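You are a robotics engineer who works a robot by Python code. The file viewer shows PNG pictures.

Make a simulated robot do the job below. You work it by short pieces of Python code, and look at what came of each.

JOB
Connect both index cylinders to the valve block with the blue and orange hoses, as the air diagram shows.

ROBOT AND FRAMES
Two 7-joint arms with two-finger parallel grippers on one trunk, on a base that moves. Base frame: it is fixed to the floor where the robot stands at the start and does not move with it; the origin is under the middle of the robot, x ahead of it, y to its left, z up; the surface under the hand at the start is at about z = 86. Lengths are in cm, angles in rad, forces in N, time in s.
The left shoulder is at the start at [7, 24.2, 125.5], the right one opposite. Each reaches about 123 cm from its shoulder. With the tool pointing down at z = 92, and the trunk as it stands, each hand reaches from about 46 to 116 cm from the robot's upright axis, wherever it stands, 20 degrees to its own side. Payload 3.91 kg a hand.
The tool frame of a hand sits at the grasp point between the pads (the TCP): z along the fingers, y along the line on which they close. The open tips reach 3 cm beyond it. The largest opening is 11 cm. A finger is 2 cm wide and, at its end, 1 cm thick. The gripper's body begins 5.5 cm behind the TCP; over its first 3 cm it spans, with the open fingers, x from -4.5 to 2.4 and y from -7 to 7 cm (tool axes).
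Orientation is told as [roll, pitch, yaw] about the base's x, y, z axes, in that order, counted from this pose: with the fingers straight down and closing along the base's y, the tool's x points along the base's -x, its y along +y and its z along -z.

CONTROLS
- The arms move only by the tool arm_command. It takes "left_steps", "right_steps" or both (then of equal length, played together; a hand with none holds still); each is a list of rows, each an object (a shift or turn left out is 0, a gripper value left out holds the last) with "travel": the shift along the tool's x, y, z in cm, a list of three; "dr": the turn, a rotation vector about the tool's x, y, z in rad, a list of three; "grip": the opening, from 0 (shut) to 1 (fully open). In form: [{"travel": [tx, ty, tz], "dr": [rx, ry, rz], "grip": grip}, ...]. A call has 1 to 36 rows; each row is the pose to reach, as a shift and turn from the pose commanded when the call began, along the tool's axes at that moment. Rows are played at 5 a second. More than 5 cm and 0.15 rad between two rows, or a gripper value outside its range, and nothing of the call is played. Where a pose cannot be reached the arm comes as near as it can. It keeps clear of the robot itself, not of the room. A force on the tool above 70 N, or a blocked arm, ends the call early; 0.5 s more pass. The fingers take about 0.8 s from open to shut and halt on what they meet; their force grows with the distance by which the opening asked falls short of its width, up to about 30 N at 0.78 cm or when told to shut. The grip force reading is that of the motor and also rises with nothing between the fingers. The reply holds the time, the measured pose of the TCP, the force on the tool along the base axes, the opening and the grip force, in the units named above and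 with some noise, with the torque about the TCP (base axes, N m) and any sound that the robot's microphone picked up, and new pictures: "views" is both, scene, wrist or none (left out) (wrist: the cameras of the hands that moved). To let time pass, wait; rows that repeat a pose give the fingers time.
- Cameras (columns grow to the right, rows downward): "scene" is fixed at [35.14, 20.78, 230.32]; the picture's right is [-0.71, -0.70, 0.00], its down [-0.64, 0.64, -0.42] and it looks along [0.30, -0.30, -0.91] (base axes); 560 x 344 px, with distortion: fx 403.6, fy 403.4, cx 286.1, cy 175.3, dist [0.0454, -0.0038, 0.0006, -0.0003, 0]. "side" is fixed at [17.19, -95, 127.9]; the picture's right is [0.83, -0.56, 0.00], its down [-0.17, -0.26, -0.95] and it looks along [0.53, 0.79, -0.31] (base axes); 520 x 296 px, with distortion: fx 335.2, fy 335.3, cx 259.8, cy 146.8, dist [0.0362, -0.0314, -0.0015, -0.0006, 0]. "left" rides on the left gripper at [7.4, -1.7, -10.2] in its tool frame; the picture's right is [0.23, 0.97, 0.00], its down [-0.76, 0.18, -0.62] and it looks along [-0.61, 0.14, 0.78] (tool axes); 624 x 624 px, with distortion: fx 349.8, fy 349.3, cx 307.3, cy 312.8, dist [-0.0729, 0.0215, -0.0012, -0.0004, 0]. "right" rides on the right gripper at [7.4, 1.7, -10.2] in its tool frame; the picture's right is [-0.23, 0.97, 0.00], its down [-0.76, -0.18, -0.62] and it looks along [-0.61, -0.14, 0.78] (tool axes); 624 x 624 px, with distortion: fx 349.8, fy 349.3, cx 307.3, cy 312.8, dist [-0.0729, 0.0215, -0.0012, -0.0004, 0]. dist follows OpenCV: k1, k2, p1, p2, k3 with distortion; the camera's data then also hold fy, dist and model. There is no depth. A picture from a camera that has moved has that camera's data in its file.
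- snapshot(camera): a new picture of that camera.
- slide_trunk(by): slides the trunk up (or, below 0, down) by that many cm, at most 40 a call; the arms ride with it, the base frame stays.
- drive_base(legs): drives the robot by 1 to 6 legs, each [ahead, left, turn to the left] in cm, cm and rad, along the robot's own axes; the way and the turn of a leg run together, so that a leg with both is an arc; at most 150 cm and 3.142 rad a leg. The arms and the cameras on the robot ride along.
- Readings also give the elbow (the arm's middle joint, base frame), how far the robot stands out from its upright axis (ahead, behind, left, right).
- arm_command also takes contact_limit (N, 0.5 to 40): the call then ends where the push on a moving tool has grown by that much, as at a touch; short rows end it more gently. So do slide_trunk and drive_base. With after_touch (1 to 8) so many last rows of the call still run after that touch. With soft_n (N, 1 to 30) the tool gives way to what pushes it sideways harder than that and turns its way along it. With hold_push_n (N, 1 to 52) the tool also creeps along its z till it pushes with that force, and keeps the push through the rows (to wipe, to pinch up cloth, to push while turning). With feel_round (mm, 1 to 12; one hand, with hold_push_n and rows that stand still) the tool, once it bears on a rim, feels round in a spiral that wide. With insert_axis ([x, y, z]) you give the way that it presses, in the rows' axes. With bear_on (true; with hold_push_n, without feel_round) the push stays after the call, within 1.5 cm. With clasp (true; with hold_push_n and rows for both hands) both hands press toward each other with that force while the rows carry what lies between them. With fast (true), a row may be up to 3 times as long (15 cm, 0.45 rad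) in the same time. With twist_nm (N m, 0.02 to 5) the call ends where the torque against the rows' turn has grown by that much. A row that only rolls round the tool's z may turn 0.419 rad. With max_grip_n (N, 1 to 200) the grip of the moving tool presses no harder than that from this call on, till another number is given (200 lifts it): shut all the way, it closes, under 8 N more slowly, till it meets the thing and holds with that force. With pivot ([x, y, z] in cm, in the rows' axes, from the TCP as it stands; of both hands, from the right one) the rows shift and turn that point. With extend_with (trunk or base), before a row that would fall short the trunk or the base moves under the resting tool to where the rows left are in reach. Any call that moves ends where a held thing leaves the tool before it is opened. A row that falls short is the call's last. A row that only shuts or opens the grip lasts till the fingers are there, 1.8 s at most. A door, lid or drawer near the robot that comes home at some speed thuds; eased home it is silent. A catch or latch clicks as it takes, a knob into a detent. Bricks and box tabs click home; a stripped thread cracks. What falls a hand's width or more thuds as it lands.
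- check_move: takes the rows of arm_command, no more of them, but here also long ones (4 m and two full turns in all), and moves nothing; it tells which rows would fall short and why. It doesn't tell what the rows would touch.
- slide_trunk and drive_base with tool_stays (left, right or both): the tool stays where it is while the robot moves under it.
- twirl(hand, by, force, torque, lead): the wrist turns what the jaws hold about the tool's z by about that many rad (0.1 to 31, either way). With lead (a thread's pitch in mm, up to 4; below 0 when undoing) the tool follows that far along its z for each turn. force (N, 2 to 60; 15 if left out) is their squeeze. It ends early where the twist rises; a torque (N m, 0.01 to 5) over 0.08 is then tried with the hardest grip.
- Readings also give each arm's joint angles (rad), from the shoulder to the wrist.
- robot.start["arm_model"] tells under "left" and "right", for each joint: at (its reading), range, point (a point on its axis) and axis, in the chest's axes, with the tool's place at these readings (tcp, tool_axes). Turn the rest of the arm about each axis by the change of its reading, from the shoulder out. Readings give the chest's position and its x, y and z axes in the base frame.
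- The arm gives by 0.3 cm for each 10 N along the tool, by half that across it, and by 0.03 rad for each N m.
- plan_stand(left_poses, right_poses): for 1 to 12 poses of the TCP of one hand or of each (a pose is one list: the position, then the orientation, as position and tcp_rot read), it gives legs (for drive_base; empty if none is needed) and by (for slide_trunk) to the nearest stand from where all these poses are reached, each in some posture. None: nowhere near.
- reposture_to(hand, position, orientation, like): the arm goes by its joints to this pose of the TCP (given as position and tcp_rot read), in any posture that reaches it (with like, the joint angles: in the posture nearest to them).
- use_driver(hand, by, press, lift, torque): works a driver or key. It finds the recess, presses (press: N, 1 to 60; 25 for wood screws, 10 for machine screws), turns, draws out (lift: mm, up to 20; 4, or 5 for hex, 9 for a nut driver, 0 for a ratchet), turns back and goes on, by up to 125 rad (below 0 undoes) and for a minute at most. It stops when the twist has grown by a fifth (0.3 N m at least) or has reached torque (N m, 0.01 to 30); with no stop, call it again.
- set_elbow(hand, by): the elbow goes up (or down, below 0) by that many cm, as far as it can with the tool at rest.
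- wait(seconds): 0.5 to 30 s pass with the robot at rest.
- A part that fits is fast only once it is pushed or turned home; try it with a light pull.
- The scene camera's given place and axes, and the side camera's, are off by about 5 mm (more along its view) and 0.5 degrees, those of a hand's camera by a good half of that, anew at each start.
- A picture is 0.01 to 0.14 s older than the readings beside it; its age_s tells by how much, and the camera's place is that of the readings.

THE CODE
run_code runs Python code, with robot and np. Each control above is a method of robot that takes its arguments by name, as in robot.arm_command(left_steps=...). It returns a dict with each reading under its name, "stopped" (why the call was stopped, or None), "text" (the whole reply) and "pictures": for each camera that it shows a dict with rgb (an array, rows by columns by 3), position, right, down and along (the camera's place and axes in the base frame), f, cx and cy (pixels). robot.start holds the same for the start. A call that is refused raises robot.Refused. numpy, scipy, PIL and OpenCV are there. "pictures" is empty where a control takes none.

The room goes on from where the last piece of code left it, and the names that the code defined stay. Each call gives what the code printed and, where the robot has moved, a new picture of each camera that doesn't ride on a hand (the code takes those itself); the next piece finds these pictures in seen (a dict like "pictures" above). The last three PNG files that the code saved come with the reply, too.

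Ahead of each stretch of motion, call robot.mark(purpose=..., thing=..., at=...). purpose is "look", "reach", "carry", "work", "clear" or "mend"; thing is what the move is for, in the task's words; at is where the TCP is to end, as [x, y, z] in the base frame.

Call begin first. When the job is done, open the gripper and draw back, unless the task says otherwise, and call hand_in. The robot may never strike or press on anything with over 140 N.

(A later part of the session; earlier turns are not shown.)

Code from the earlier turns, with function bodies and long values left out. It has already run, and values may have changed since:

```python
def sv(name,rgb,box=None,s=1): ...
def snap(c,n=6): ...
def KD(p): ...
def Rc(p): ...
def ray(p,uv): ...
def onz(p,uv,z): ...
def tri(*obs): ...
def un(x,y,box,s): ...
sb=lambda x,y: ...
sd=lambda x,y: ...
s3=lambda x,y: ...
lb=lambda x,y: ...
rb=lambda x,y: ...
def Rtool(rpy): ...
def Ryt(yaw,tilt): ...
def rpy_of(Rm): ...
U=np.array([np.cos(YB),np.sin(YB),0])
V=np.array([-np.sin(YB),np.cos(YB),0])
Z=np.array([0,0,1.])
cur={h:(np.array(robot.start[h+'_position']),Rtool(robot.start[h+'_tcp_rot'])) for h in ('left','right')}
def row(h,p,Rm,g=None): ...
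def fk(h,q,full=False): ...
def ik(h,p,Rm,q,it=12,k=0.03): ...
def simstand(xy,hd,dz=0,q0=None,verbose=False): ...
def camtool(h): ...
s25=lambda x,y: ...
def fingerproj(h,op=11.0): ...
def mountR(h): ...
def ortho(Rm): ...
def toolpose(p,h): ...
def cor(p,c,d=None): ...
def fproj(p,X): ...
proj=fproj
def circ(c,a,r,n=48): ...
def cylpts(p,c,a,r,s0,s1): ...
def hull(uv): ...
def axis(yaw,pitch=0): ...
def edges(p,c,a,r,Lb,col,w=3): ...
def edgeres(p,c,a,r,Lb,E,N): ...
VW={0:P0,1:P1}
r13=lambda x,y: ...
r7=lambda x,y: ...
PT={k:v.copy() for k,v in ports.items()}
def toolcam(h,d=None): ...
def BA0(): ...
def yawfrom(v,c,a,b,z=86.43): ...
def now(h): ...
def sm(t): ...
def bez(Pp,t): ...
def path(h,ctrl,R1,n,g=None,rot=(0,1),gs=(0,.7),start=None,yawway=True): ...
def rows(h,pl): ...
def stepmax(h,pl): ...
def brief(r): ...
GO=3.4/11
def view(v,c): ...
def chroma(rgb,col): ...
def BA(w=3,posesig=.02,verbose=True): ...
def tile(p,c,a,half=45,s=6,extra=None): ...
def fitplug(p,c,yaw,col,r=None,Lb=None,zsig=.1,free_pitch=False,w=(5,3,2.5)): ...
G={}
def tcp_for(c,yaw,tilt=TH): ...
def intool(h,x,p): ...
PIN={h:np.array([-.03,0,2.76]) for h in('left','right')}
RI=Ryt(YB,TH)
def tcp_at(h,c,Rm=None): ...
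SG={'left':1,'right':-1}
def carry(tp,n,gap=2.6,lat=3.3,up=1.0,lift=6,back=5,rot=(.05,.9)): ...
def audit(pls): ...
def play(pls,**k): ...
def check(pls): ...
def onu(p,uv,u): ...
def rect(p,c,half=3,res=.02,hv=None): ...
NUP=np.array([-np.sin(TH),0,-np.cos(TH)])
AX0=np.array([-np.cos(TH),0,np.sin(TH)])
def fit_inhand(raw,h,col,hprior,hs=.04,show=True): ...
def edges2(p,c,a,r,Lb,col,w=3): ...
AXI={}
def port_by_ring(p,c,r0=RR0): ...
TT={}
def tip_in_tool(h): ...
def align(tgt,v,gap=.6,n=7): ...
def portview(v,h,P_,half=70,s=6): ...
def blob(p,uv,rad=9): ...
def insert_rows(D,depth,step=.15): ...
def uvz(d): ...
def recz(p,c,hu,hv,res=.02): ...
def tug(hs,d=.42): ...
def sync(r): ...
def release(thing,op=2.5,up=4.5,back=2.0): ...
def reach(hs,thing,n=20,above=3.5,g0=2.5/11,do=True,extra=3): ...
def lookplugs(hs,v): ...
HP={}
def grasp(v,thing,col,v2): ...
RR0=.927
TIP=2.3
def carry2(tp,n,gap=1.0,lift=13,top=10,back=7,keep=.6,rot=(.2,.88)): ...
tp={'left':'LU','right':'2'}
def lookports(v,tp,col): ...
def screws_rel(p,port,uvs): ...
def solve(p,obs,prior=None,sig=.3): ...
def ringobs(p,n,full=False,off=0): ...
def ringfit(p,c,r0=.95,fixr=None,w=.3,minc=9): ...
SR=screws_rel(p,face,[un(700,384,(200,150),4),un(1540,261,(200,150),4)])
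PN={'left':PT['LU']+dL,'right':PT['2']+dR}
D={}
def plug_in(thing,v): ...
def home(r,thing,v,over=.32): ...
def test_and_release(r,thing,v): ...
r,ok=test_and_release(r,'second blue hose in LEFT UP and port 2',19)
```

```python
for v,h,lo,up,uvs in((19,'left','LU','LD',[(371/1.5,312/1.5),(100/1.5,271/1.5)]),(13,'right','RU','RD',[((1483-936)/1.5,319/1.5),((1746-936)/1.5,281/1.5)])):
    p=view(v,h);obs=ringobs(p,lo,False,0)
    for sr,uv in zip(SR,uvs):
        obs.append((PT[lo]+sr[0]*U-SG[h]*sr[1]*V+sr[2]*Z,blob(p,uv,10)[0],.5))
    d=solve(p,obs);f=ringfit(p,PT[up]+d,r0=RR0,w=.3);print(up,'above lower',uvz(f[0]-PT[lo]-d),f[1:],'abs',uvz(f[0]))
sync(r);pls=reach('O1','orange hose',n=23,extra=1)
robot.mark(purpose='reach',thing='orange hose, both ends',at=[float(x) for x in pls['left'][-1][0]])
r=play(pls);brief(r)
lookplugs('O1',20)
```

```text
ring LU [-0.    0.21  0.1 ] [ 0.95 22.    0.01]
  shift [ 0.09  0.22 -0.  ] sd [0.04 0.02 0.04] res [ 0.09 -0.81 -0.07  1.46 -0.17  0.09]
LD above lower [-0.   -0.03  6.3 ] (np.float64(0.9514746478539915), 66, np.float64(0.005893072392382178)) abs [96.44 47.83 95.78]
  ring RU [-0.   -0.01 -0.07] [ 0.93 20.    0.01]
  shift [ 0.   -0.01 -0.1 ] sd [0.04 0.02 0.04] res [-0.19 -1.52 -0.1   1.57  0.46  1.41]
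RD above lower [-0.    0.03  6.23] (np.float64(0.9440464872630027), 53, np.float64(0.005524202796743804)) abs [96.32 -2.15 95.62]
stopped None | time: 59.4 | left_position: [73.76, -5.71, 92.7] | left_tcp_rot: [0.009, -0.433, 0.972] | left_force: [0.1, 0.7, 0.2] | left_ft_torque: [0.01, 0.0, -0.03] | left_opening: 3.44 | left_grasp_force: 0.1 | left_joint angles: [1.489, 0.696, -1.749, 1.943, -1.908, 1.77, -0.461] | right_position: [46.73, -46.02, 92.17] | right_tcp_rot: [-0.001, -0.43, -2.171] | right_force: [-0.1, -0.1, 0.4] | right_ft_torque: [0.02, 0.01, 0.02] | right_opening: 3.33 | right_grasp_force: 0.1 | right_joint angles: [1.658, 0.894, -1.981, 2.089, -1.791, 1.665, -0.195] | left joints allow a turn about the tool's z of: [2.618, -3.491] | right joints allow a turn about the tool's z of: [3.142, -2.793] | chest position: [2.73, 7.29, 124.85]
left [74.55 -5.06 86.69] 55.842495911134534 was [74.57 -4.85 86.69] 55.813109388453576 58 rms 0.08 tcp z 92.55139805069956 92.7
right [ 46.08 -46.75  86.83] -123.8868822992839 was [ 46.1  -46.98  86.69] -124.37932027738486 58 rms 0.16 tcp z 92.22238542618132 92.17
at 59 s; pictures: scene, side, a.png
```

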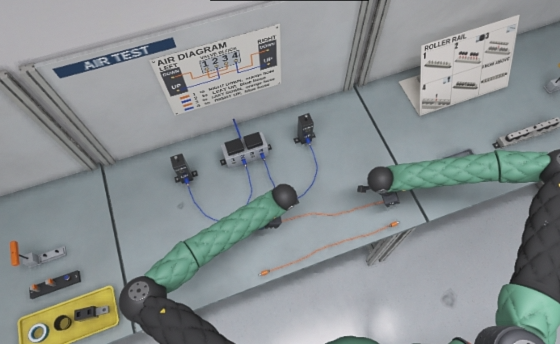

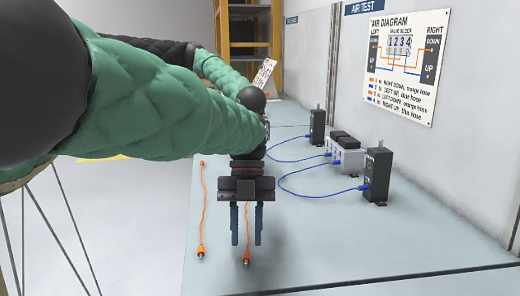

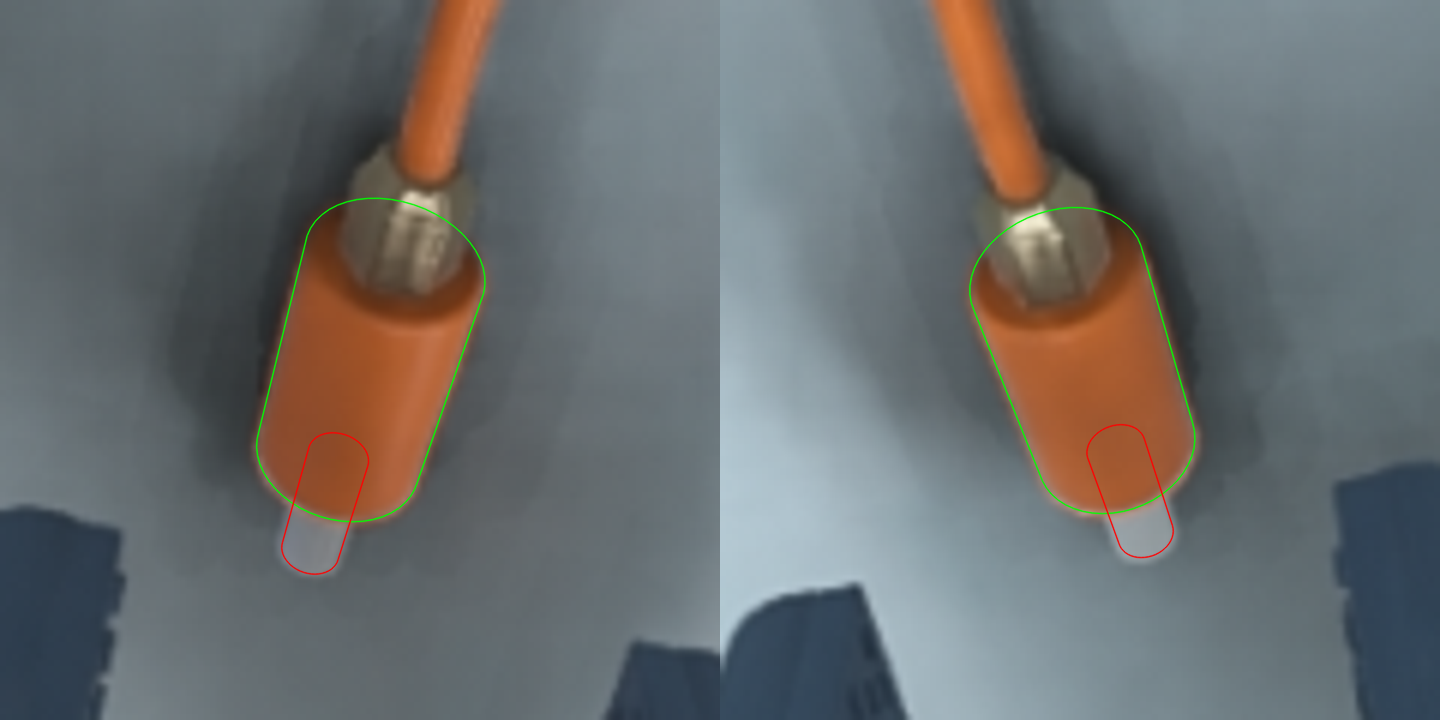

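```python
def grasp(v,thing,col,v2):
    pls={}
    for h in('left','right'):
        cur[h]=toolpose(VW[v][h],h);x=G[h]
        p,Rm=tcp_for(x[:3],x[3]);dz_cam=p[2]-cur[h][0][2];dz_read=89.19-r[h+'_position'][2]
        p[2]=cur[h][0][2]+.5*(dz_cam+dz_read);print(h,dz_cam,dz_read)
        pls[h]=path(h,[p+1.2*Z,p],Rm,7,g=(GO,2.4/11))
    robot.mark(purpose='reach',thing=thing,at=[float(x) for x in pls['left'][-1][0]])
    rr=play(pls,contact_limit=4);brief(rr)
    zz={h:.65*rr[h+'_position'][2]+.35*now(h)[0][2] for h in pls};print(zz)
    st={h:[{'grip':0}] for h in pls}
    if max(zz.values())>89.3:
        for h in pls:
            p0,Rm=cur[h];dz=min(0,89.19-zz[h]) if zz[h]>89.3 else 0;zz[h]+=dz
            st[h]=rows(h,[(p0+dz*Z,Rm,None),(p0+dz*Z,Rm,0)])
    rr=robot.arm_command(left_steps=st['left'],right_steps=st['right']);brief(rr)
    VW[v2]={'right':snap('right'),'left':snap('left')};T_=[]
    for h in('left','right'):
        z_=.5*zz[h]+.5*(.65*rr[h+'_position'][2]+.35*toolpose(VW[v2][h],h)[0][2])
        HP[h]=min(-2.42,-2.42-(z_-89.11)*.7)
        PIN[h]=np.array([0,0,2.72])
        try:
            PIN[h],AXI[h],im=fit_inhand(VW[v2][h],h,col,HP[h]);T_.append(im)
        except Exception as e: print(h,e);T_.append(tile(view(v2,h),cur[h][0]-3*Z,None,42,9))
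    sv('a.png',np.hstack(T_));return rr
r=grasp(20,'orange hose, both ends','O',21);print(HP)
sync(r)
PT['RD']=PT['RU']+6.27*Z;PT['LU']=96.38*U+47.75*V+89.46*Z;PT['LD']=PT['LU']+6.27*Z
for n in '1234': PT[n]=PT[n]+.05*V
tp={'left':'1','right':'RD'}
pls=carry2(tp,24,lift=17,top=13);audit(pls);ok=check(pls)
```

```text
left -3.3587262729149217 -3.510000000000005
right -2.893958637197727 -2.980000000000004
stopped None | time: 61.3 | left_position: [73.93, -5.98, 89.3] | left_tcp_rot: [-0.005, -0.441, 0.975] | left_force: [-0.3, -0.7, 0.3] | left_ft_torque: [0.01, -0.03, -0.01] | left_opening: 2.41 | left_grasp_force: 0.1 | left_joint angles: [1.454, 0.682, -1.772, 1.923, -1.958, 1.74, -0.449] | right_position: [46.85, -45.74, 89.38] | right_tcp_rot: [0.001, -0.438, -2.17] | right_force: [-0.1, 0.7, -0.5] | right_ft_torque: [-0.01, 0.02, 0.02] | right_opening: 2.4 | right_grasp_force: 0.0 | right_joint angles: [1.62, 0.876, -1.993, 2.068, -1.826, 1.646, -0.182] | left joints allow a turn about the tool's z of: [2.618, -3.491] | right joints allow a turn about the tool's z of: [3.316, -2.793] | chest position: [2.73, 7.27, 124.85]
{'left': np.float64(89.26564381718961), 'right': np.float64(89.3756976002839)}
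stopped None | time: 62.1 | left_position: [73.94, -6.01, 89.26] | left_tcp_rot: [-0.003, -0.441, 0.975] | left_force: [0.4, -0.9, 0.5] | left_ft_torque: [0.01, 0.02, 0.0] | left_opening: 1.24 | left_grasp_force: 29.7 | left_joint angles: [1.452, 0.682, -1.772, 1.922, -1.958, 1.74, -0.449] | right_position: [46.85, -45.77, 89.19] | right_tcp_rot: [0.001, -0.436, -2.167] | right_force: [0.5, -0.5, 0.9] | right_ft_torque: [0.0, 0.0, -0.02] | right_opening: 1.23 | right_grasp_force: 29.9 | right_joint angles: [1.616, 0.878, -1.995, 2.07, -1.833, 1.644, -0.183] | left joints allow a turn about the tool's z of: [2.618, -3.491] | right joints allow a turn about the tool's z of: [3.316, -2.793] | chest position: [2.73, 7.28, 124.85]
left plug in tool [-0.24 -0.    2.89] h -2.52 pitch -0.3 25 rms 0.20
right plug in tool [-0.19 -0.01  2.81] h -2.46 pitch 0.1 32 rms 0.11
{'left': np.float64(-2.515743289413697), 'right': np.float64(-2.4709136827369234)}
0 L [69.76 27.23 88.02] R [ 61.61 -22.97  88.02] sep 50.9 umax 76.7 69.6 gap 18.3 zmin 93.7
1 L [69.88 27.3  89.57] R [ 61.8  -22.84  89.63] sep 50.8 umax 76.8 69.8 gap 18.2 zmin 95.2
2 L [70.14 27.45 91.26] R [ 62.22 -22.55  91.45] sep 50.6 umax 77.1 70.2 gap 18.1 zmin 96.9
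3 L [70.59 27.68 92.96] R [ 62.91 -22.06  93.36] sep 50.3 umax 77.5 70.9 gap 17.8 zmin 98.6
4 L [71.25 28.   94.58] R [ 63.93 -21.35  95.27] sep 49.9 umax 78.2 71.9 gap 17.4 zmin 100.3
5 L [72.18 28.39 96.01] R [ 65.35 -20.42  97.08] sep 49.3 umax 79.0 72.9 gap 17.0 zmin 101.7
6 L [73.34 28.83 97.18] R [ 67.1  -19.26  98.71] sep 48.5 umax 80.1 74.1 gap 16.5 zmin 102.9
7 L [74.69 29.28 98.02] R [ 69.12 -17.89 100.08] sep 47.5 umax 81.3 76.1 gap 15.4 zmin 103.7
8 L [76.2  29.72 98.5 ] R [ 71.35 -16.35 101.13] sep 46.4 umax 82.6 78.3 gap 14.4 zmin 104.2
9 L [77.81 30.09 98.63] R [ 73.71 -14.7  101.84] sep 45.1 umax 83.9 80.5 gap 13.5 zmin 104.3
10 L [79.47 30.37 98.4 ] R [ 76.11 -13.   102.19] sep 43.7 umax 85.2 82.6 gap 12.9 zmin 104.1
11 L [81.13 30.54 97.87] R [ 78.46 -11.29 102.19] sep 42.1 umax 86.4 84.5 gap 12.7 zmin 103.6
12 L [82.75 30.58 97.08] R [ 80.71  -9.65 101.89] sep 40.6 umax 87.5 86.3 gap 12.8 zmin 102.8
13 L [84.29 30.51 96.12] R [ 82.78  -8.12 101.33] sep 39.0 umax 88.4 87.7 gap 13.4 zmin 101.8
14 L [85.71 30.32 95.04] R [ 84.65  -6.74 100.59] sep 37.5 umax 89.2 88.9 gap 14.2 zmin 100.8
15 L [87.01 30.05 93.94] R [86.3  -5.54 99.75] sep 36.1 umax 89.9 89.8 gap 15.4 zmin 99.7
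16 L [88.18 29.73 92.88] R [87.72 -4.54 98.88] sep 34.8 umax 90.5 90.5 gap 16.4 zmin 98.6
17 L [89.21 29.39 91.92] R [88.93 -3.73 98.05] sep 33.7 umax 90.9 91.0 gap 16.3 zmin 97.7
18 L [90.13 29.07 91.11] R [89.95 -3.11 97.32] sep 32.8 umax 91.3 91.4 gap 16.3 zmin 96.9
19 L [90.93 28.79 90.47] R [90.81 -2.66 96.72] sep 32.1 umax 91.7 91.7 gap 16.6 zmin 96.2
20 L [91.63 28.58 90.01] R [91.53 -2.36 96.28] sep 31.6 umax 92.0 92.0 gap 16.9 zmin 95.8
21 L [92.22 28.48 89.71] R [92.14 -2.23 96.  ] sep 31.4 umax 92.5 92.5 gap 16.7 zmin 95.5
22 L [92.72 28.44 89.55] R [92.64 -2.18 95.84] sep 31.3 umax 93.0 93.0 gap 16.6 zmin 95.3
23 L [93.1  28.43 89.48] R [93.02 -2.17 95.77] sep 31.2 umax 93.4 93.4 gap 16.6 zmin 95.2
(np.float64(1.779910870386691), np.float64(0.10761901393275669)) (np.float64(2.8170264721844567), np.float64(0.13213328053207934))
every row is in reach
at 62 s; pictures: scene, side, a.png
```

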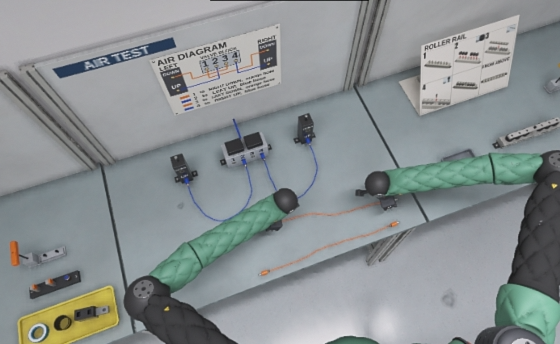

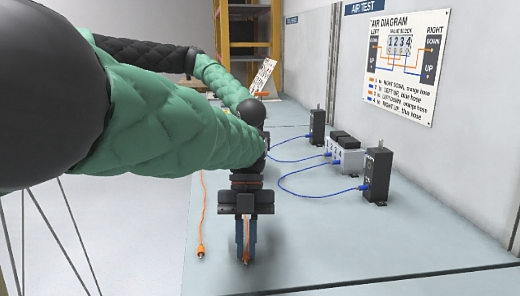

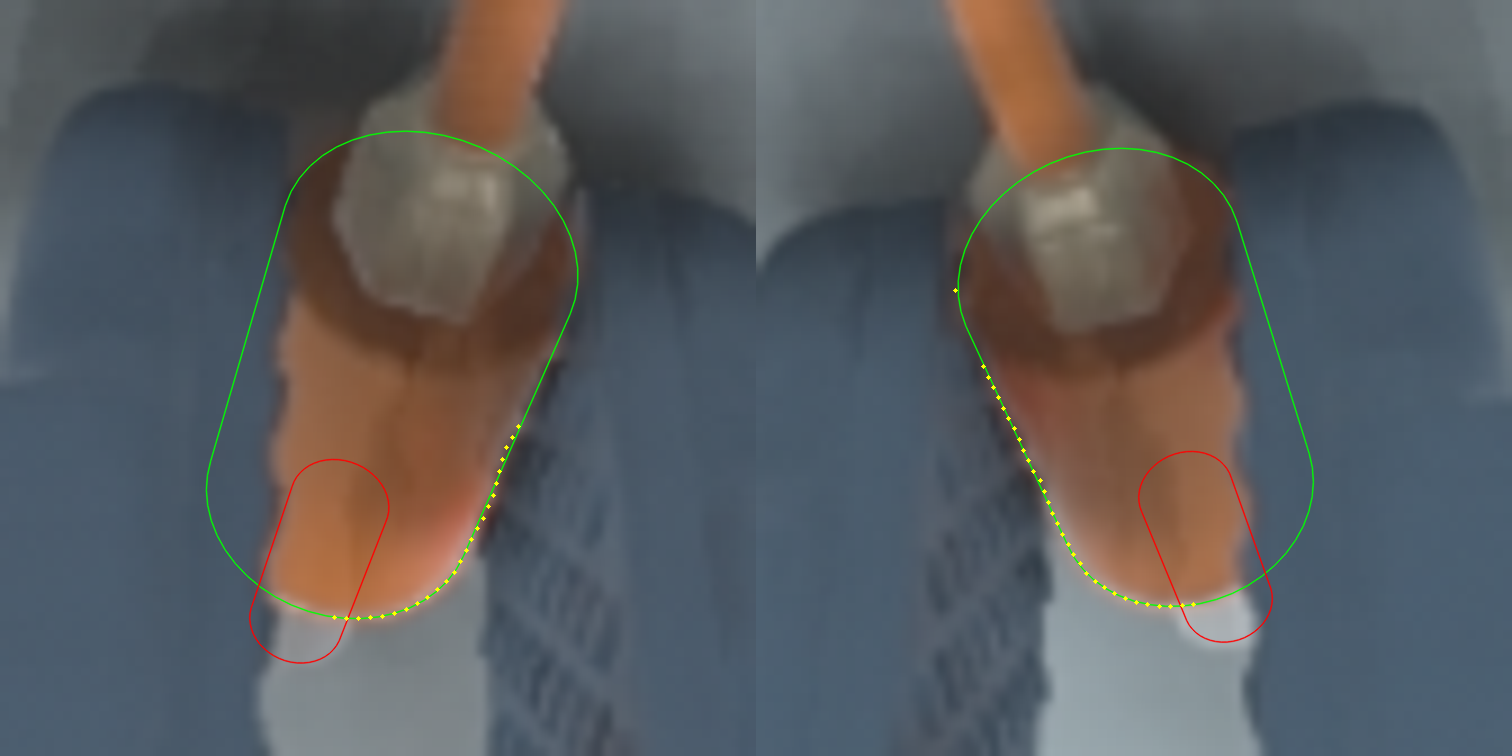

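```python
robot.mark(purpose='carry',thing='orange hose to port 1 and RIGHT DOWN',at=[float(x) for x in pls['left'][-1][0]])
r=play(pls);brief(r)
def lookports(v,tp,col):
    VW[v]={'right':snap('right'),'left':snap('left')}
    for h in('left','right'):
        old=PIN[h].copy()
        c,a,im=fit_inhand(VW[v][h],h,col,HP[h])
        fr=c+a*1.07;o=toolcam(h)['position'];fr=o+(fr-o)*(c@NUP-o@NUP)/((fr-o)@NUP) # front of a level plug on the same sight line
        PIN[h]=fr-AX0*1.07;TT[h]=PIN[h]+AX0*TIP;print('  level plug',PIN[h],'at grasp',old)
        t,Rm=toolpose(VW[v][h],h);print(h,'cam tcp - plan',uvz(t-pls[h][-1][0]),'reading - plan',uvz(np.array(r[h+'_position'])-pls[h][-1][0]))
    sv('a.png',np.hstack([portview(v,h,PT[tp[h]],60,7) for h in('left','right')]))
    sv('b.png',np.hstack([VW[v]['left']['rgb'][:400],VW[v]['right']['rgb'][:400]]),s=1.5)
lookports(22,tp,'O')
```

```text
stopped None | time: 68.1 | left_position: [95.13, -13.0, 92.11] | left_tcp_rot: [-0.009, -0.436, -0.43] | left_force: [-0.3, -0.1, -0.1] | left_ft_torque: [-0.04, 0.01, -0.01] | left_opening: 1.24 | left_grasp_force: 29.9 | left_joint angles: [1.517, 0.702, -1.768, 1.581, -2.004, 1.077, -2.105] | right_position: [82.11, -40.65, 98.34] | right_tcp_rot: [0.002, -0.441, -0.439] | right_force: [-0.3, 0.7, 0.4] | right_ft_torque: [-0.02, 0.01, 0.03] | right_opening: 1.23 | right_grasp_force: 29.8 | right_joint angles: [1.672, 0.536, -1.88, 1.573, -1.908, 1.101, -1.977] | left joints allow a turn about the tool's z of: [0.873, -5.76] | right joints allow a turn about the tool's z of: [5.585, -1.047] | chest position: [3.09, 7.25, 124.97]
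left plug in tool [-0.18 -0.02  2.86] h -2.52 pitch -1.8 41 rms 0.18
  level plug [-0.23 -0.01  2.88] at grasp [-0.24 -0.    2.89]
left cam tcp - plan [ 0.15 -0.07  0.08] reading - plan [ 0.05 -0.01  0.11]
right plug in tool [-0.16  0.01  2.79] h -2.46 pitch -1.4 40 rms 0.17
  level plug [-0.19  0.    2.81] at grasp [-0.19 -0.01  2.81]
right cam tcp - plan [ 0.07 -0.03  0.02] reading - plan [-0.06  0.02  0.11]
at 68 s; pictures: scene, side, a.png, b.png
```

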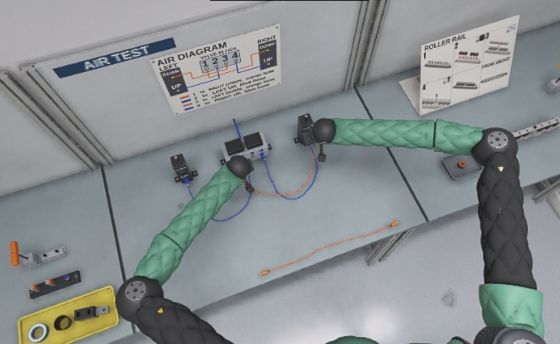

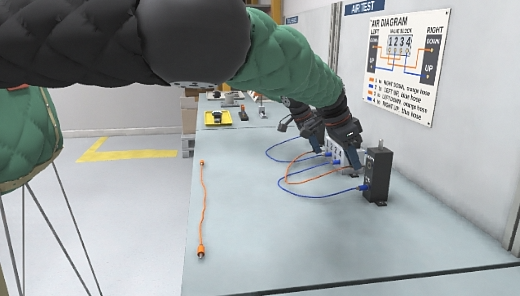

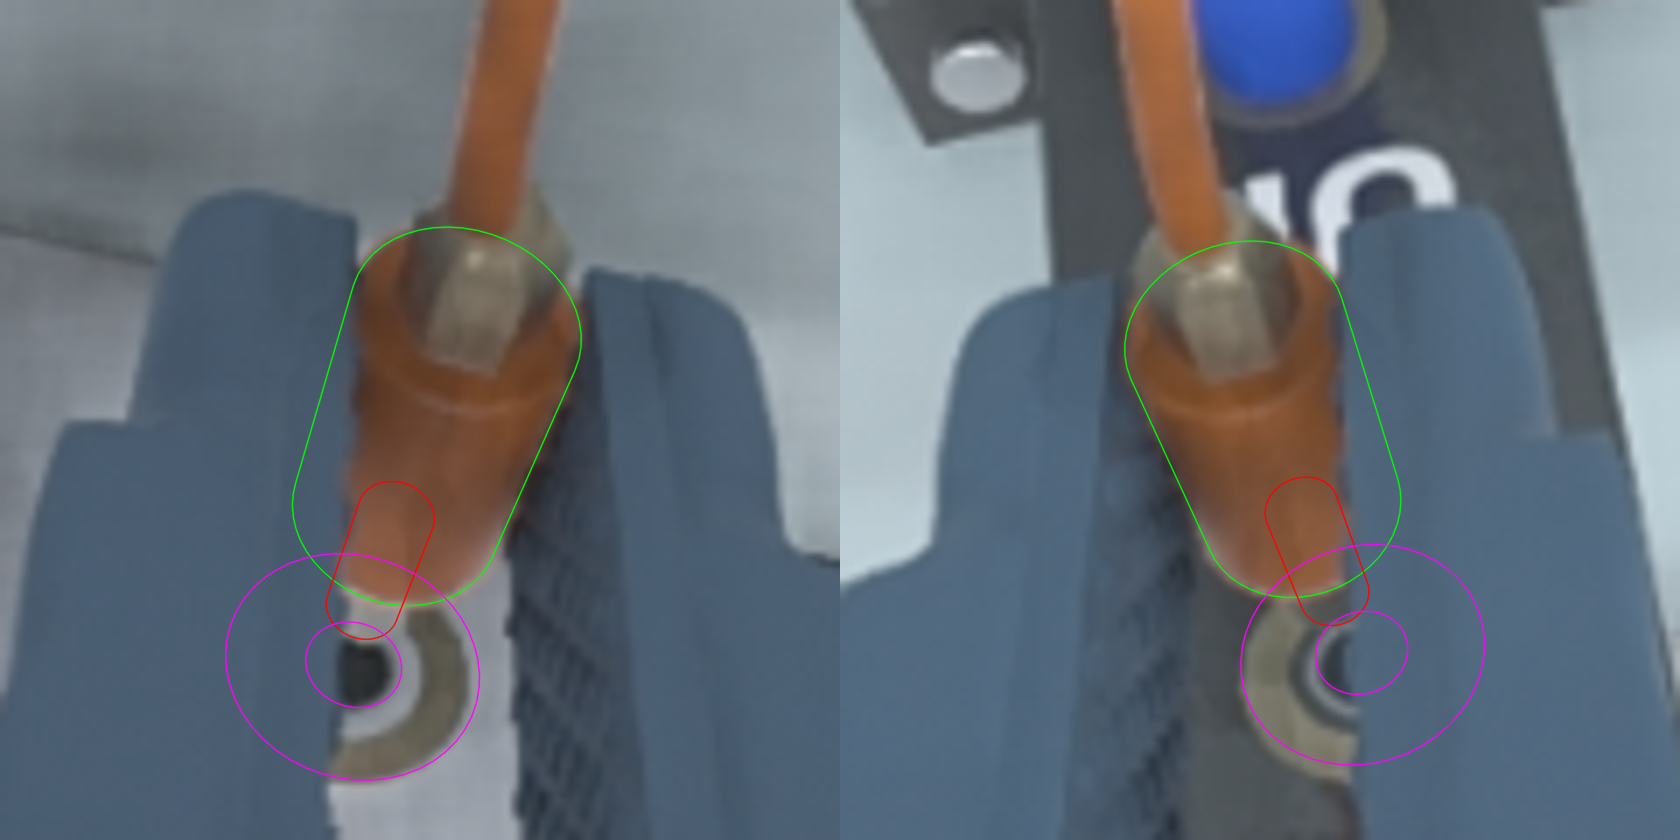

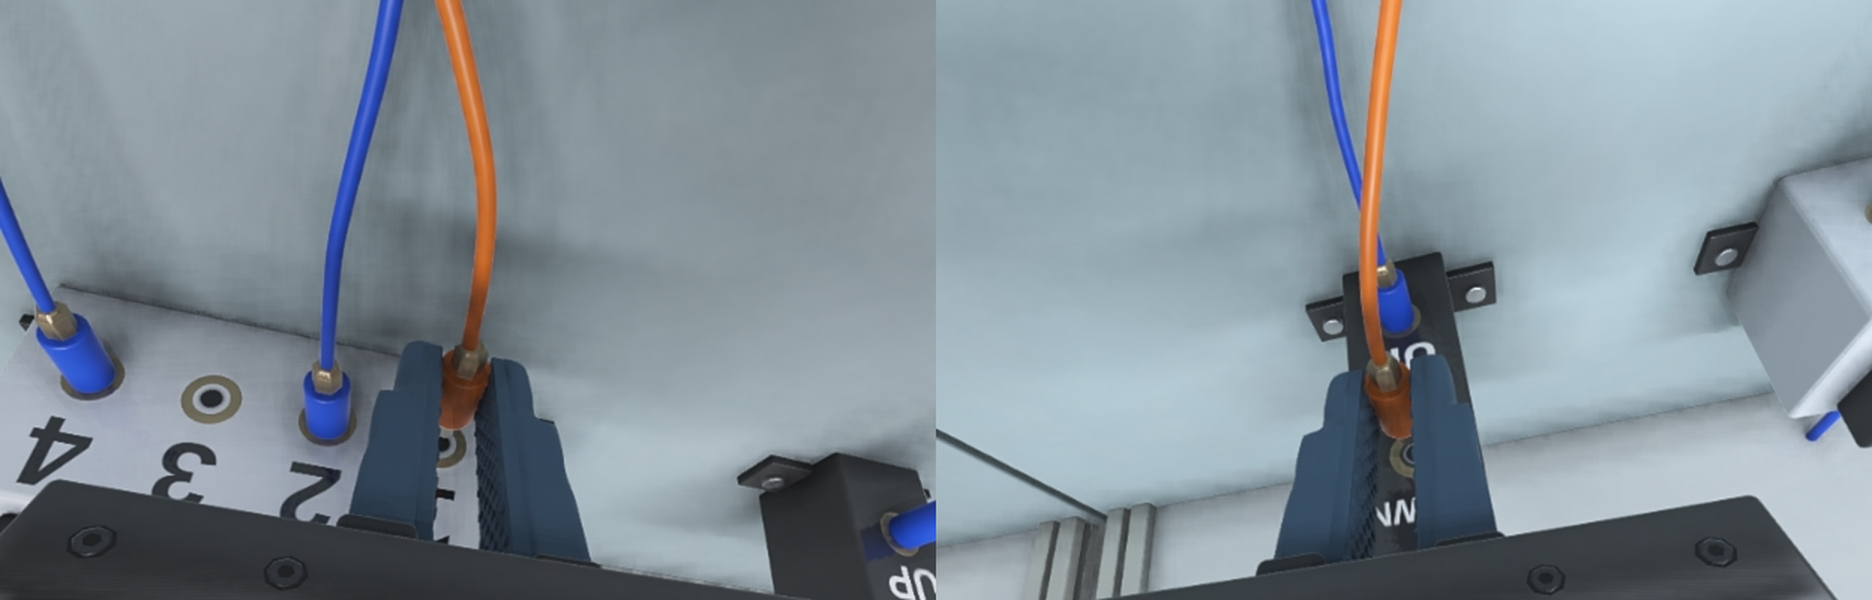

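```python
def ringobs(p,n,full=False,off=0,r0=None):
    r0=r0 or (RR0 if n in '1234' else .945)
    f=ringfit(p,PT[n]+off,r0=r0,fixr=None if full else r0,w=.25)
    if f is None: print('  no ring',n);return []
    print('  ring',n,uvz(f[0]-PT[n]),np.array(f[1:]).round(3).tolist());return [(PT[n],proj(p,f[0])[0],.15 if full else .3)]
p=view(22,'left')
dL=solve(p,ringobs(p,'3',True)+ringobs(p,'1')+ringobs(p,'2')+ringobs(p,'4'))
p=view(22,'right');obs=ringobs(p,'RD',off=.1*Z)+ringobs(p,'RU',off=.1*Z)
for sr,uv in zip(SR+[SR[0]*[1,-1,1]],[((1476-936)/1.5,295/1.5),((1725-936)/1.5,257/1.5),((1332-936)/1.5,327/1.5)]):
    obs.append((PT['RU']+sr[0]*U+sr[1]*V+sr[2]*Z,blob(p,uv,10)[0],.5))
dR=solve(p,obs)
# keep the target on the sight line of the ring itself
def online(p,X,uv): return onu(p,uv,X@U)
PN={'left':PT['1']+dL,'right':online(p,PT['RD']+dR,obs[0][1])};D={}
for h in PN:
    cur[h]=toolpose(VW[22][h],h);t,Rm=cur[h];D[h]=PN[h]-(t+Rm@TT[h]);print(h,'port-tip',uvz(D[h]))
sv('a.png',np.hstack([portview(22,h,PN[h],45,9) for h in('left','right')]))
```

```text
ring 3 [-0.    0.02  0.04] [0.916, 72.0, 0.004]
  ring 1 [ 0.   -0.08  0.05] [0.927, 26.0, 0.003]
  ring 2 [ 0.   -0.02  0.05] [0.928, 27.0, 0.005]
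  ring 4 [-0.    0.07  0.01] [0.927, 25.0, 0.005]
  shift [ 0.2  -0.05 -0.08] sd [0.02 0.02 0.02] res [ 0.02 -0.34  0.34 -0.68 -0.1  -0.29 -0.25  1.58]
  ring RD [-0.    0.01  0.13] [0.945, 23.0, 0.005]
  ring RU [ 0.   -0.    0.23] [0.945, 11.0, 0.006]
  shift [ 0.16 -0.02  0.05] sd [0.03 0.02 0.03] res [-0.87  0.39  0.06 -1.32  0.04  0.9   0.28  0.72  1.55 -0.01]
left port-tip [ 1.06  0.04 -0.16]
right port-tip [1.07 0.02 0.01]
at 68 s; pictures: a.png
```

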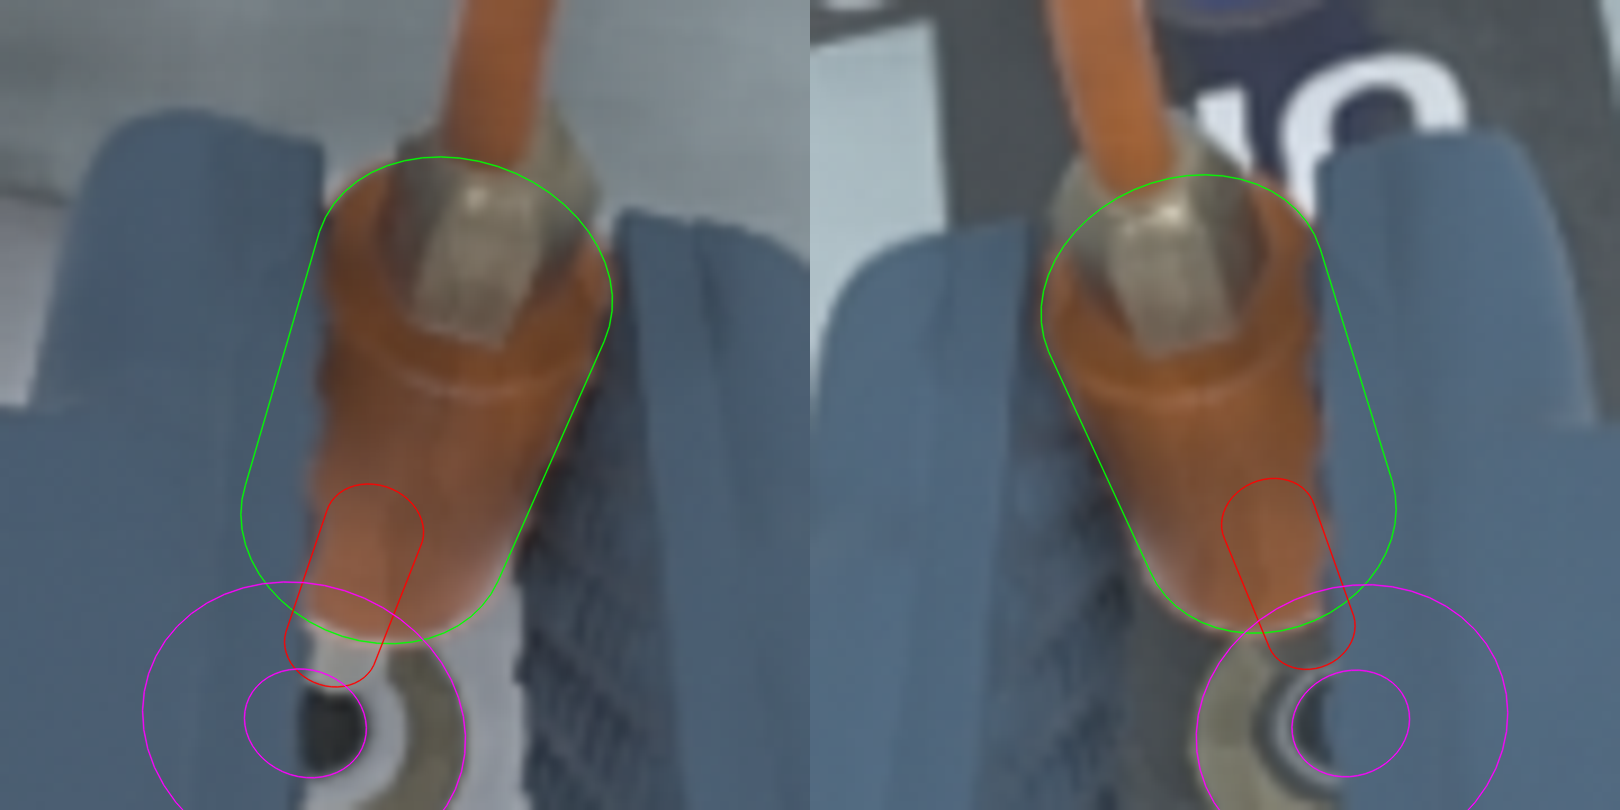

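```python
D['left']=D['left']+.03*Z;D['right']=D['right']+.03*Z+.02*V
def plug_in(thing,v):
    pls={}
    for h in D:
        p0,Rm=cur[h];lat=D[h]-(D[h]@U)*U;g=D[h]@U
        us=[g*.35,g*.65,g*.85,g,g+.17,g+.34,g+.5]
        pls[h]=[(p0+lat*min(1,(i+1)/2)+U*u_,Rm,None) for i,u_ in enumerate(us)]
    robot.mark(purpose='work',thing=thing,at=[float(x) for x in pls['left'][-1][0]+.8*U])
    r=play(pls,contact_limit=8);brief(r)
    F={h:uvz(r[h+'_force']) for h in D};print('forces',F)
    VW[v]={'right':snap('right',4),'left':snap('left',4)}
    if r['stopped'] or min(F[h][0] for h in F)<-4:
        sv('a.png',np.hstack([portview(v,h,PN[h],60,7) for h in('left','right')]));return r,False
    return home(r,thing,v+1),True
r,ok=plug_in('orange hose plugs into port 1 and RIGHT DOWN',23)
```

```text
stopped None | time: 70.1 | left_position: [96.59, -13.55, 92.0] | left_tcp_rot: [-0.004, -0.43, -0.428] | left_force: [-2.0, 4.0, -0.2] | left_ft_torque: [0.18, 0.06, 0.13] | left_opening: 1.24 | left_grasp_force: 30.2 | left_joint angles: [1.513, 0.679, -1.763, 1.534, -1.986, 1.073, -2.133] | right_position: [83.45, -41.32, 98.31] | right_tcp_rot: [-0.001, -0.435, -0.438] | right_force: [-4.4, 1.1, 0.7] | right_ft_torque: [0.0, 0.1, -0.05] | right_opening: 1.23 | right_grasp_force: 29.7 | right_joint angles: [1.665, 0.518, -1.874, 1.525, -1.89, 1.098, -2.011] | left joints allow a turn about the tool's z of: [0.873, -5.76] | right joints allow a turn about the tool's z of: [5.585, -0.873] | chest position: [3.04, 7.3, 124.96]
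forces {'left': array([-3.5 ,  2.78, -0.2 ]), 'right': array([-4.45, -0.86,  0.7 ])}
at 70 s; pictures: scene, side, a.png
```

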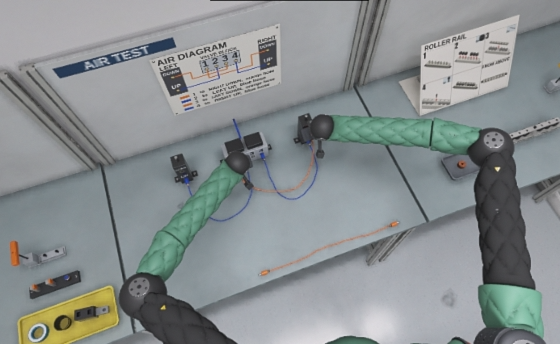

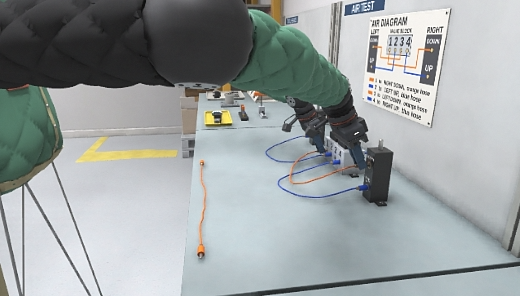

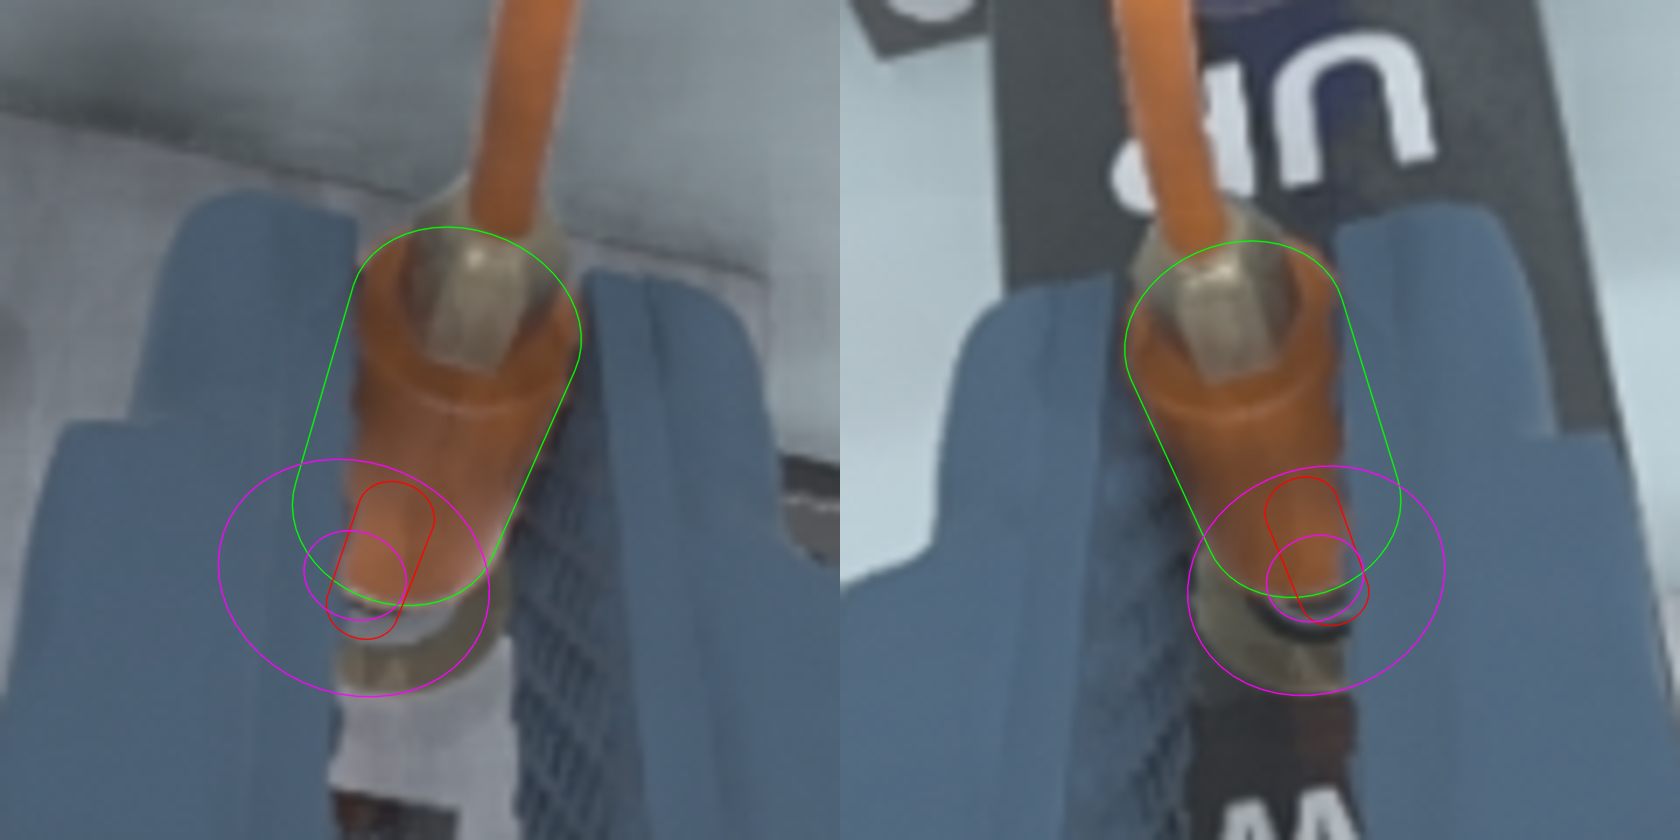

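```python
r=home(r,'orange hose plugs into port 1 and RIGHT DOWN',24,over=.25)
```

```text
left to go 0.74 [-0.    0.06 -0.  ]
right to go 0.88 [-0.   -0.02  0.02]
stopped None | time: 72.0 | left_position: [97.17, -13.89, 92.03] | left_tcp_rot: [-0.007, -0.43, -0.43] | left_force: [-9.7, 6.6, 1.9] | left_ft_torque: [0.17, 0.2, 0.09] | left_opening: 1.24 | left_grasp_force: 30.1 | left_joint angles: [1.51, 0.668, -1.759, 1.504, -1.972, 1.07, -2.154] | right_position: [84.18, -41.67, 98.27] | right_tcp_rot: [-0.002, -0.43, -0.438] | right_force: [-10.9, 3.4, -1.0] | right_ft_torque: [0.1, 0.25, 0.04] | right_opening: 1.23 | right_grasp_force: 29.8 | right_joint angles: [1.66, 0.504, -1.869, 1.489, -1.871, 1.096, -2.039] | left joints allow a turn about the tool's z of: [0.873, -5.76] | right joints allow a turn about the tool's z of: [5.585, -0.873] | chest position: [2.94, 7.52, 124.95] | heard: snap, snap
forces {'left': array([-11.58,   1.88,   1.9 ]), 'right': array([-11.32,  -1.53,  -1.  ])}
left tcp [93.94 28.48 92.03] [94.   28.51 92.15]
right tcp [93.9  -2.19 98.27] [94.07 -2.13 98.23]
at 72 s; pictures: scene, side, a.png
```

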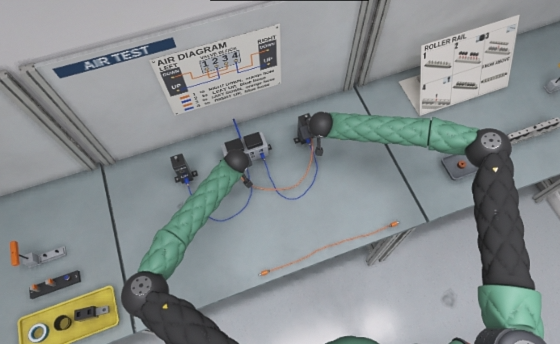

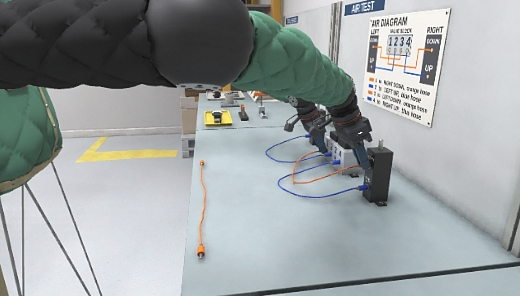

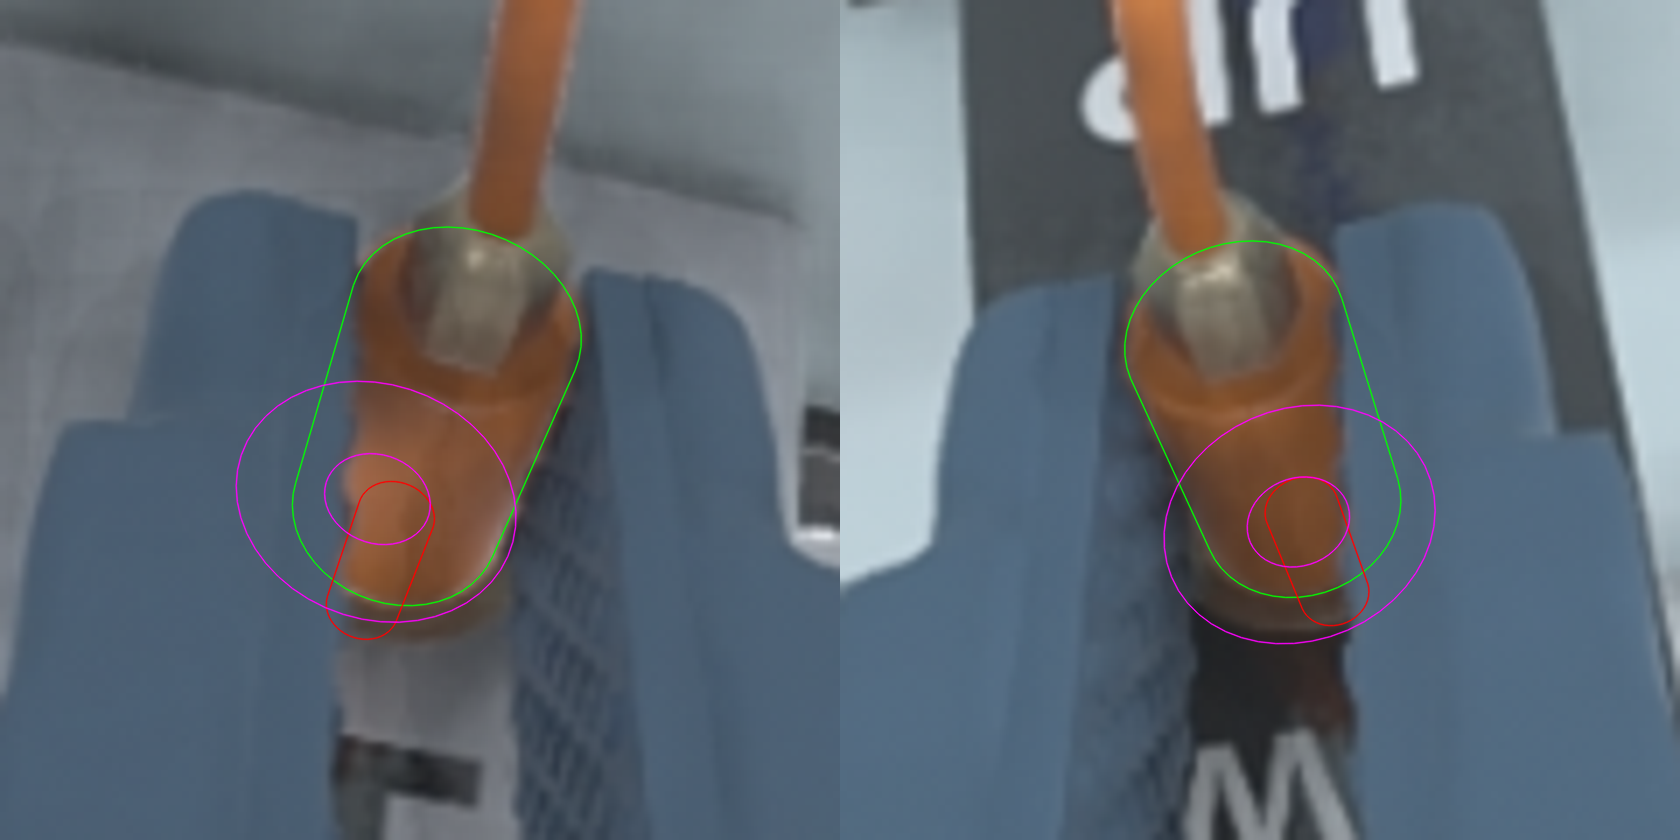

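```python
r,ok=test_and_release(r,'orange hose in port 1 and RIGHT DOWN',25)
if ok:
    pls=reach('O2','last orange hose',n=21,extra=1);audit(pls);check(pls)
```

```text
stopped None | time: 72.9 | left_position: [97.13, -13.86, 91.98] | left_tcp_rot: [-0.007, -0.442, -0.432] | left_force: [7.4, -2.7, 2.7] | left_mean force: [5.45, -2.02, 3.28] | left_ft_torque: [-0.11, -0.24, 0.03] | left_opening: 1.24 | left_grasp_force: 29.8 | left_joint angles: [1.511, 0.679, -1.759, 1.529, -1.997, 1.063, -2.133] | right_position: [84.13, -41.67, 98.22] | right_tcp_rot: [0.003, -0.446, -0.438] | right_force: [9.7, -1.7, -0.7] | right_mean force: [7.5, -1.52, 0.86] | right_ft_torque: [-0.05, -0.19, 0.06] | right_opening: 1.23 | right_grasp_force: 30.2 | right_joint angles: [1.663, 0.517, -1.871, 1.515, -1.897, 1.089, -2.016] | left joints allow a turn about the tool's z of: [0.873, -5.76] | right joints allow a turn about the tool's z of: [5.585, -0.873] | chest position: [3.31, 7.28, 125.02]
pull {'left': array([5.79, 0.47, 3.28]), 'right': array([7.44, 1.79, 0.86])} {'left': array([-0.05,  0.01, -0.05]), 'right': array([-0.05, -0.02, -0.05])}
stopped None | time: 74.7 | left_position: [95.09, -12.88, 96.42] | left_tcp_rot: [-0.007, -0.437, -0.431] | left_force: [0.8, -0.2, 0.4] | left_ft_torque: [0.06, 0.04, 0.01] | left_opening: 2.47 | left_grasp_force: 0.1 | left_joint angles: [1.555, 0.714, -1.744, 1.604, -1.969, 1.124, -2.122] | right_position: [82.18, -40.71, 102.87] | right_tcp_rot: [-0.006, -0.433, -0.434] | right_force: [-0.5, 0.3, -0.4] | right_ft_torque: [0.02, 0.01, 0.02] | right_opening: 2.53 | right_grasp_force: 0.0 | right_joint angles: [1.712, 0.543, -1.85, 1.578, -1.861, 1.15, -2.012] | left joints allow a turn about the tool's z of: [0.873, -5.76] | right joints allow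 a turn about the tool's z of: [5.585, -0.873] | chest position: [3.28, 7.41, 125.08]
0 L [92.56 28.53 94.02] R [ 92.6   -2.31 100.56] sep 31.5 umax 92.9 93.0 gap 16.8 zmin 99.7
1 L [91.76 28.64 94.19] R [ 91.8   -2.51 100.69] sep 31.8 umax 92.2 92.3 gap 17.0 zmin 99.9
2 L [90.61 28.82 94.39] R [ 90.65  -2.91 100.8 ] sep 32.4 umax 91.4 91.6 gap 16.8 zmin 100.1
3 L [89.08 29.04 94.6 ] R [ 89.12  -3.49 100.84] sep 33.1 umax 90.4 90.5 gap 16.7 zmin 100.3
4 L [87.13 29.27 94.81] R [ 87.17  -4.27 100.81] sep 34.1 umax 89.0 89.1 gap 16.8 zmin 100.5
5 L [84.76 29.52 95.  ] R [ 84.81  -5.27 100.67] sep 35.2 umax 87.2 87.3 gap 17.1 zmin 100.7
6 L [82.01 29.77 95.16] R [ 82.07  -6.45 100.41] sep 36.6 umax 85.1 85.2 gap 16.6 zmin 100.9
7 L [78.94 30.02 95.27] R [ 79.01  -7.81 100.02] sep 38.1 umax 82.6 82.8 gap 15.7 zmin 101.0
8 L [75.64 30.26 95.31] R [75.73 -9.29 99.51] sep 39.8 umax 80.0 80.1 gap 15.1 zmin 101.0
9 L [72.23 30.49 95.26] R [ 72.33 -10.84  98.88] sep 41.5 umax 77.1 77.3 gap 14.7 zmin 101.0
10 L [68.82 30.69 95.13] R [ 68.94 -12.4   98.14] sep 43.2 umax 74.2 74.4 gap 14.7 zmin 100.9
11 L [65.53 30.87 94.89] R [ 65.68 -13.9   97.31] sep 44.8 umax 71.4 71.6 gap 14.9 zmin 100.6
12 L [62.5  31.02 94.55] R [ 62.66 -15.29  96.42] sep 46.3 umax 68.7 68.9 gap 15.4 zmin 100.3
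13 L [59.81 31.14 94.12] R [ 59.99 -16.52  95.5 ] sep 47.7 umax 66.3 66.6 gap 16.1 zmin 99.9
14 L [57.53 31.23 93.6 ] R [ 57.73 -17.55  94.56] sep 48.8 umax 64.3 64.5 gap 16.8 zmin 99.3
15 L [55.71 31.29 93.01] R [ 55.92 -18.37  93.64] sep 49.7 umax 62.6 62.8 gap 17.7 zmin 98.8
16 L [54.35 31.34 92.39] R [ 54.58 -18.97  92.77] sep 50.3 umax 61.3 61.6 gap 18.5 zmin 98.1
17 L [53.43 31.36 91.75] R [ 53.66 -19.37  91.96] sep 50.7 umax 60.4 60.7 gap 19.2 zmin 97.5
18 L [52.87 31.37 91.14] R [ 53.11 -19.6   91.26] sep 51.0 umax 59.9 60.1 gap 19.8 zmin 96.9
19 L [52.63 31.37 90.6 ] R [ 52.87 -19.7   90.67] sep 51.1 umax 59.7 59.9 gap 20.0 zmin 96.3
20 L [52.58 31.38 90.16] R [ 52.82 -19.73  90.23] sep 51.1 umax 59.6 59.8 gap 20.0 zmin 95.9
(np.float64(3.320191612694655), np.float64(0.11159531760946814)) (np.float64(3.668497351365293), np.float64(0.11060246703350968))
every row is in reach
at 75 s; pictures: scene, side, a.png
```

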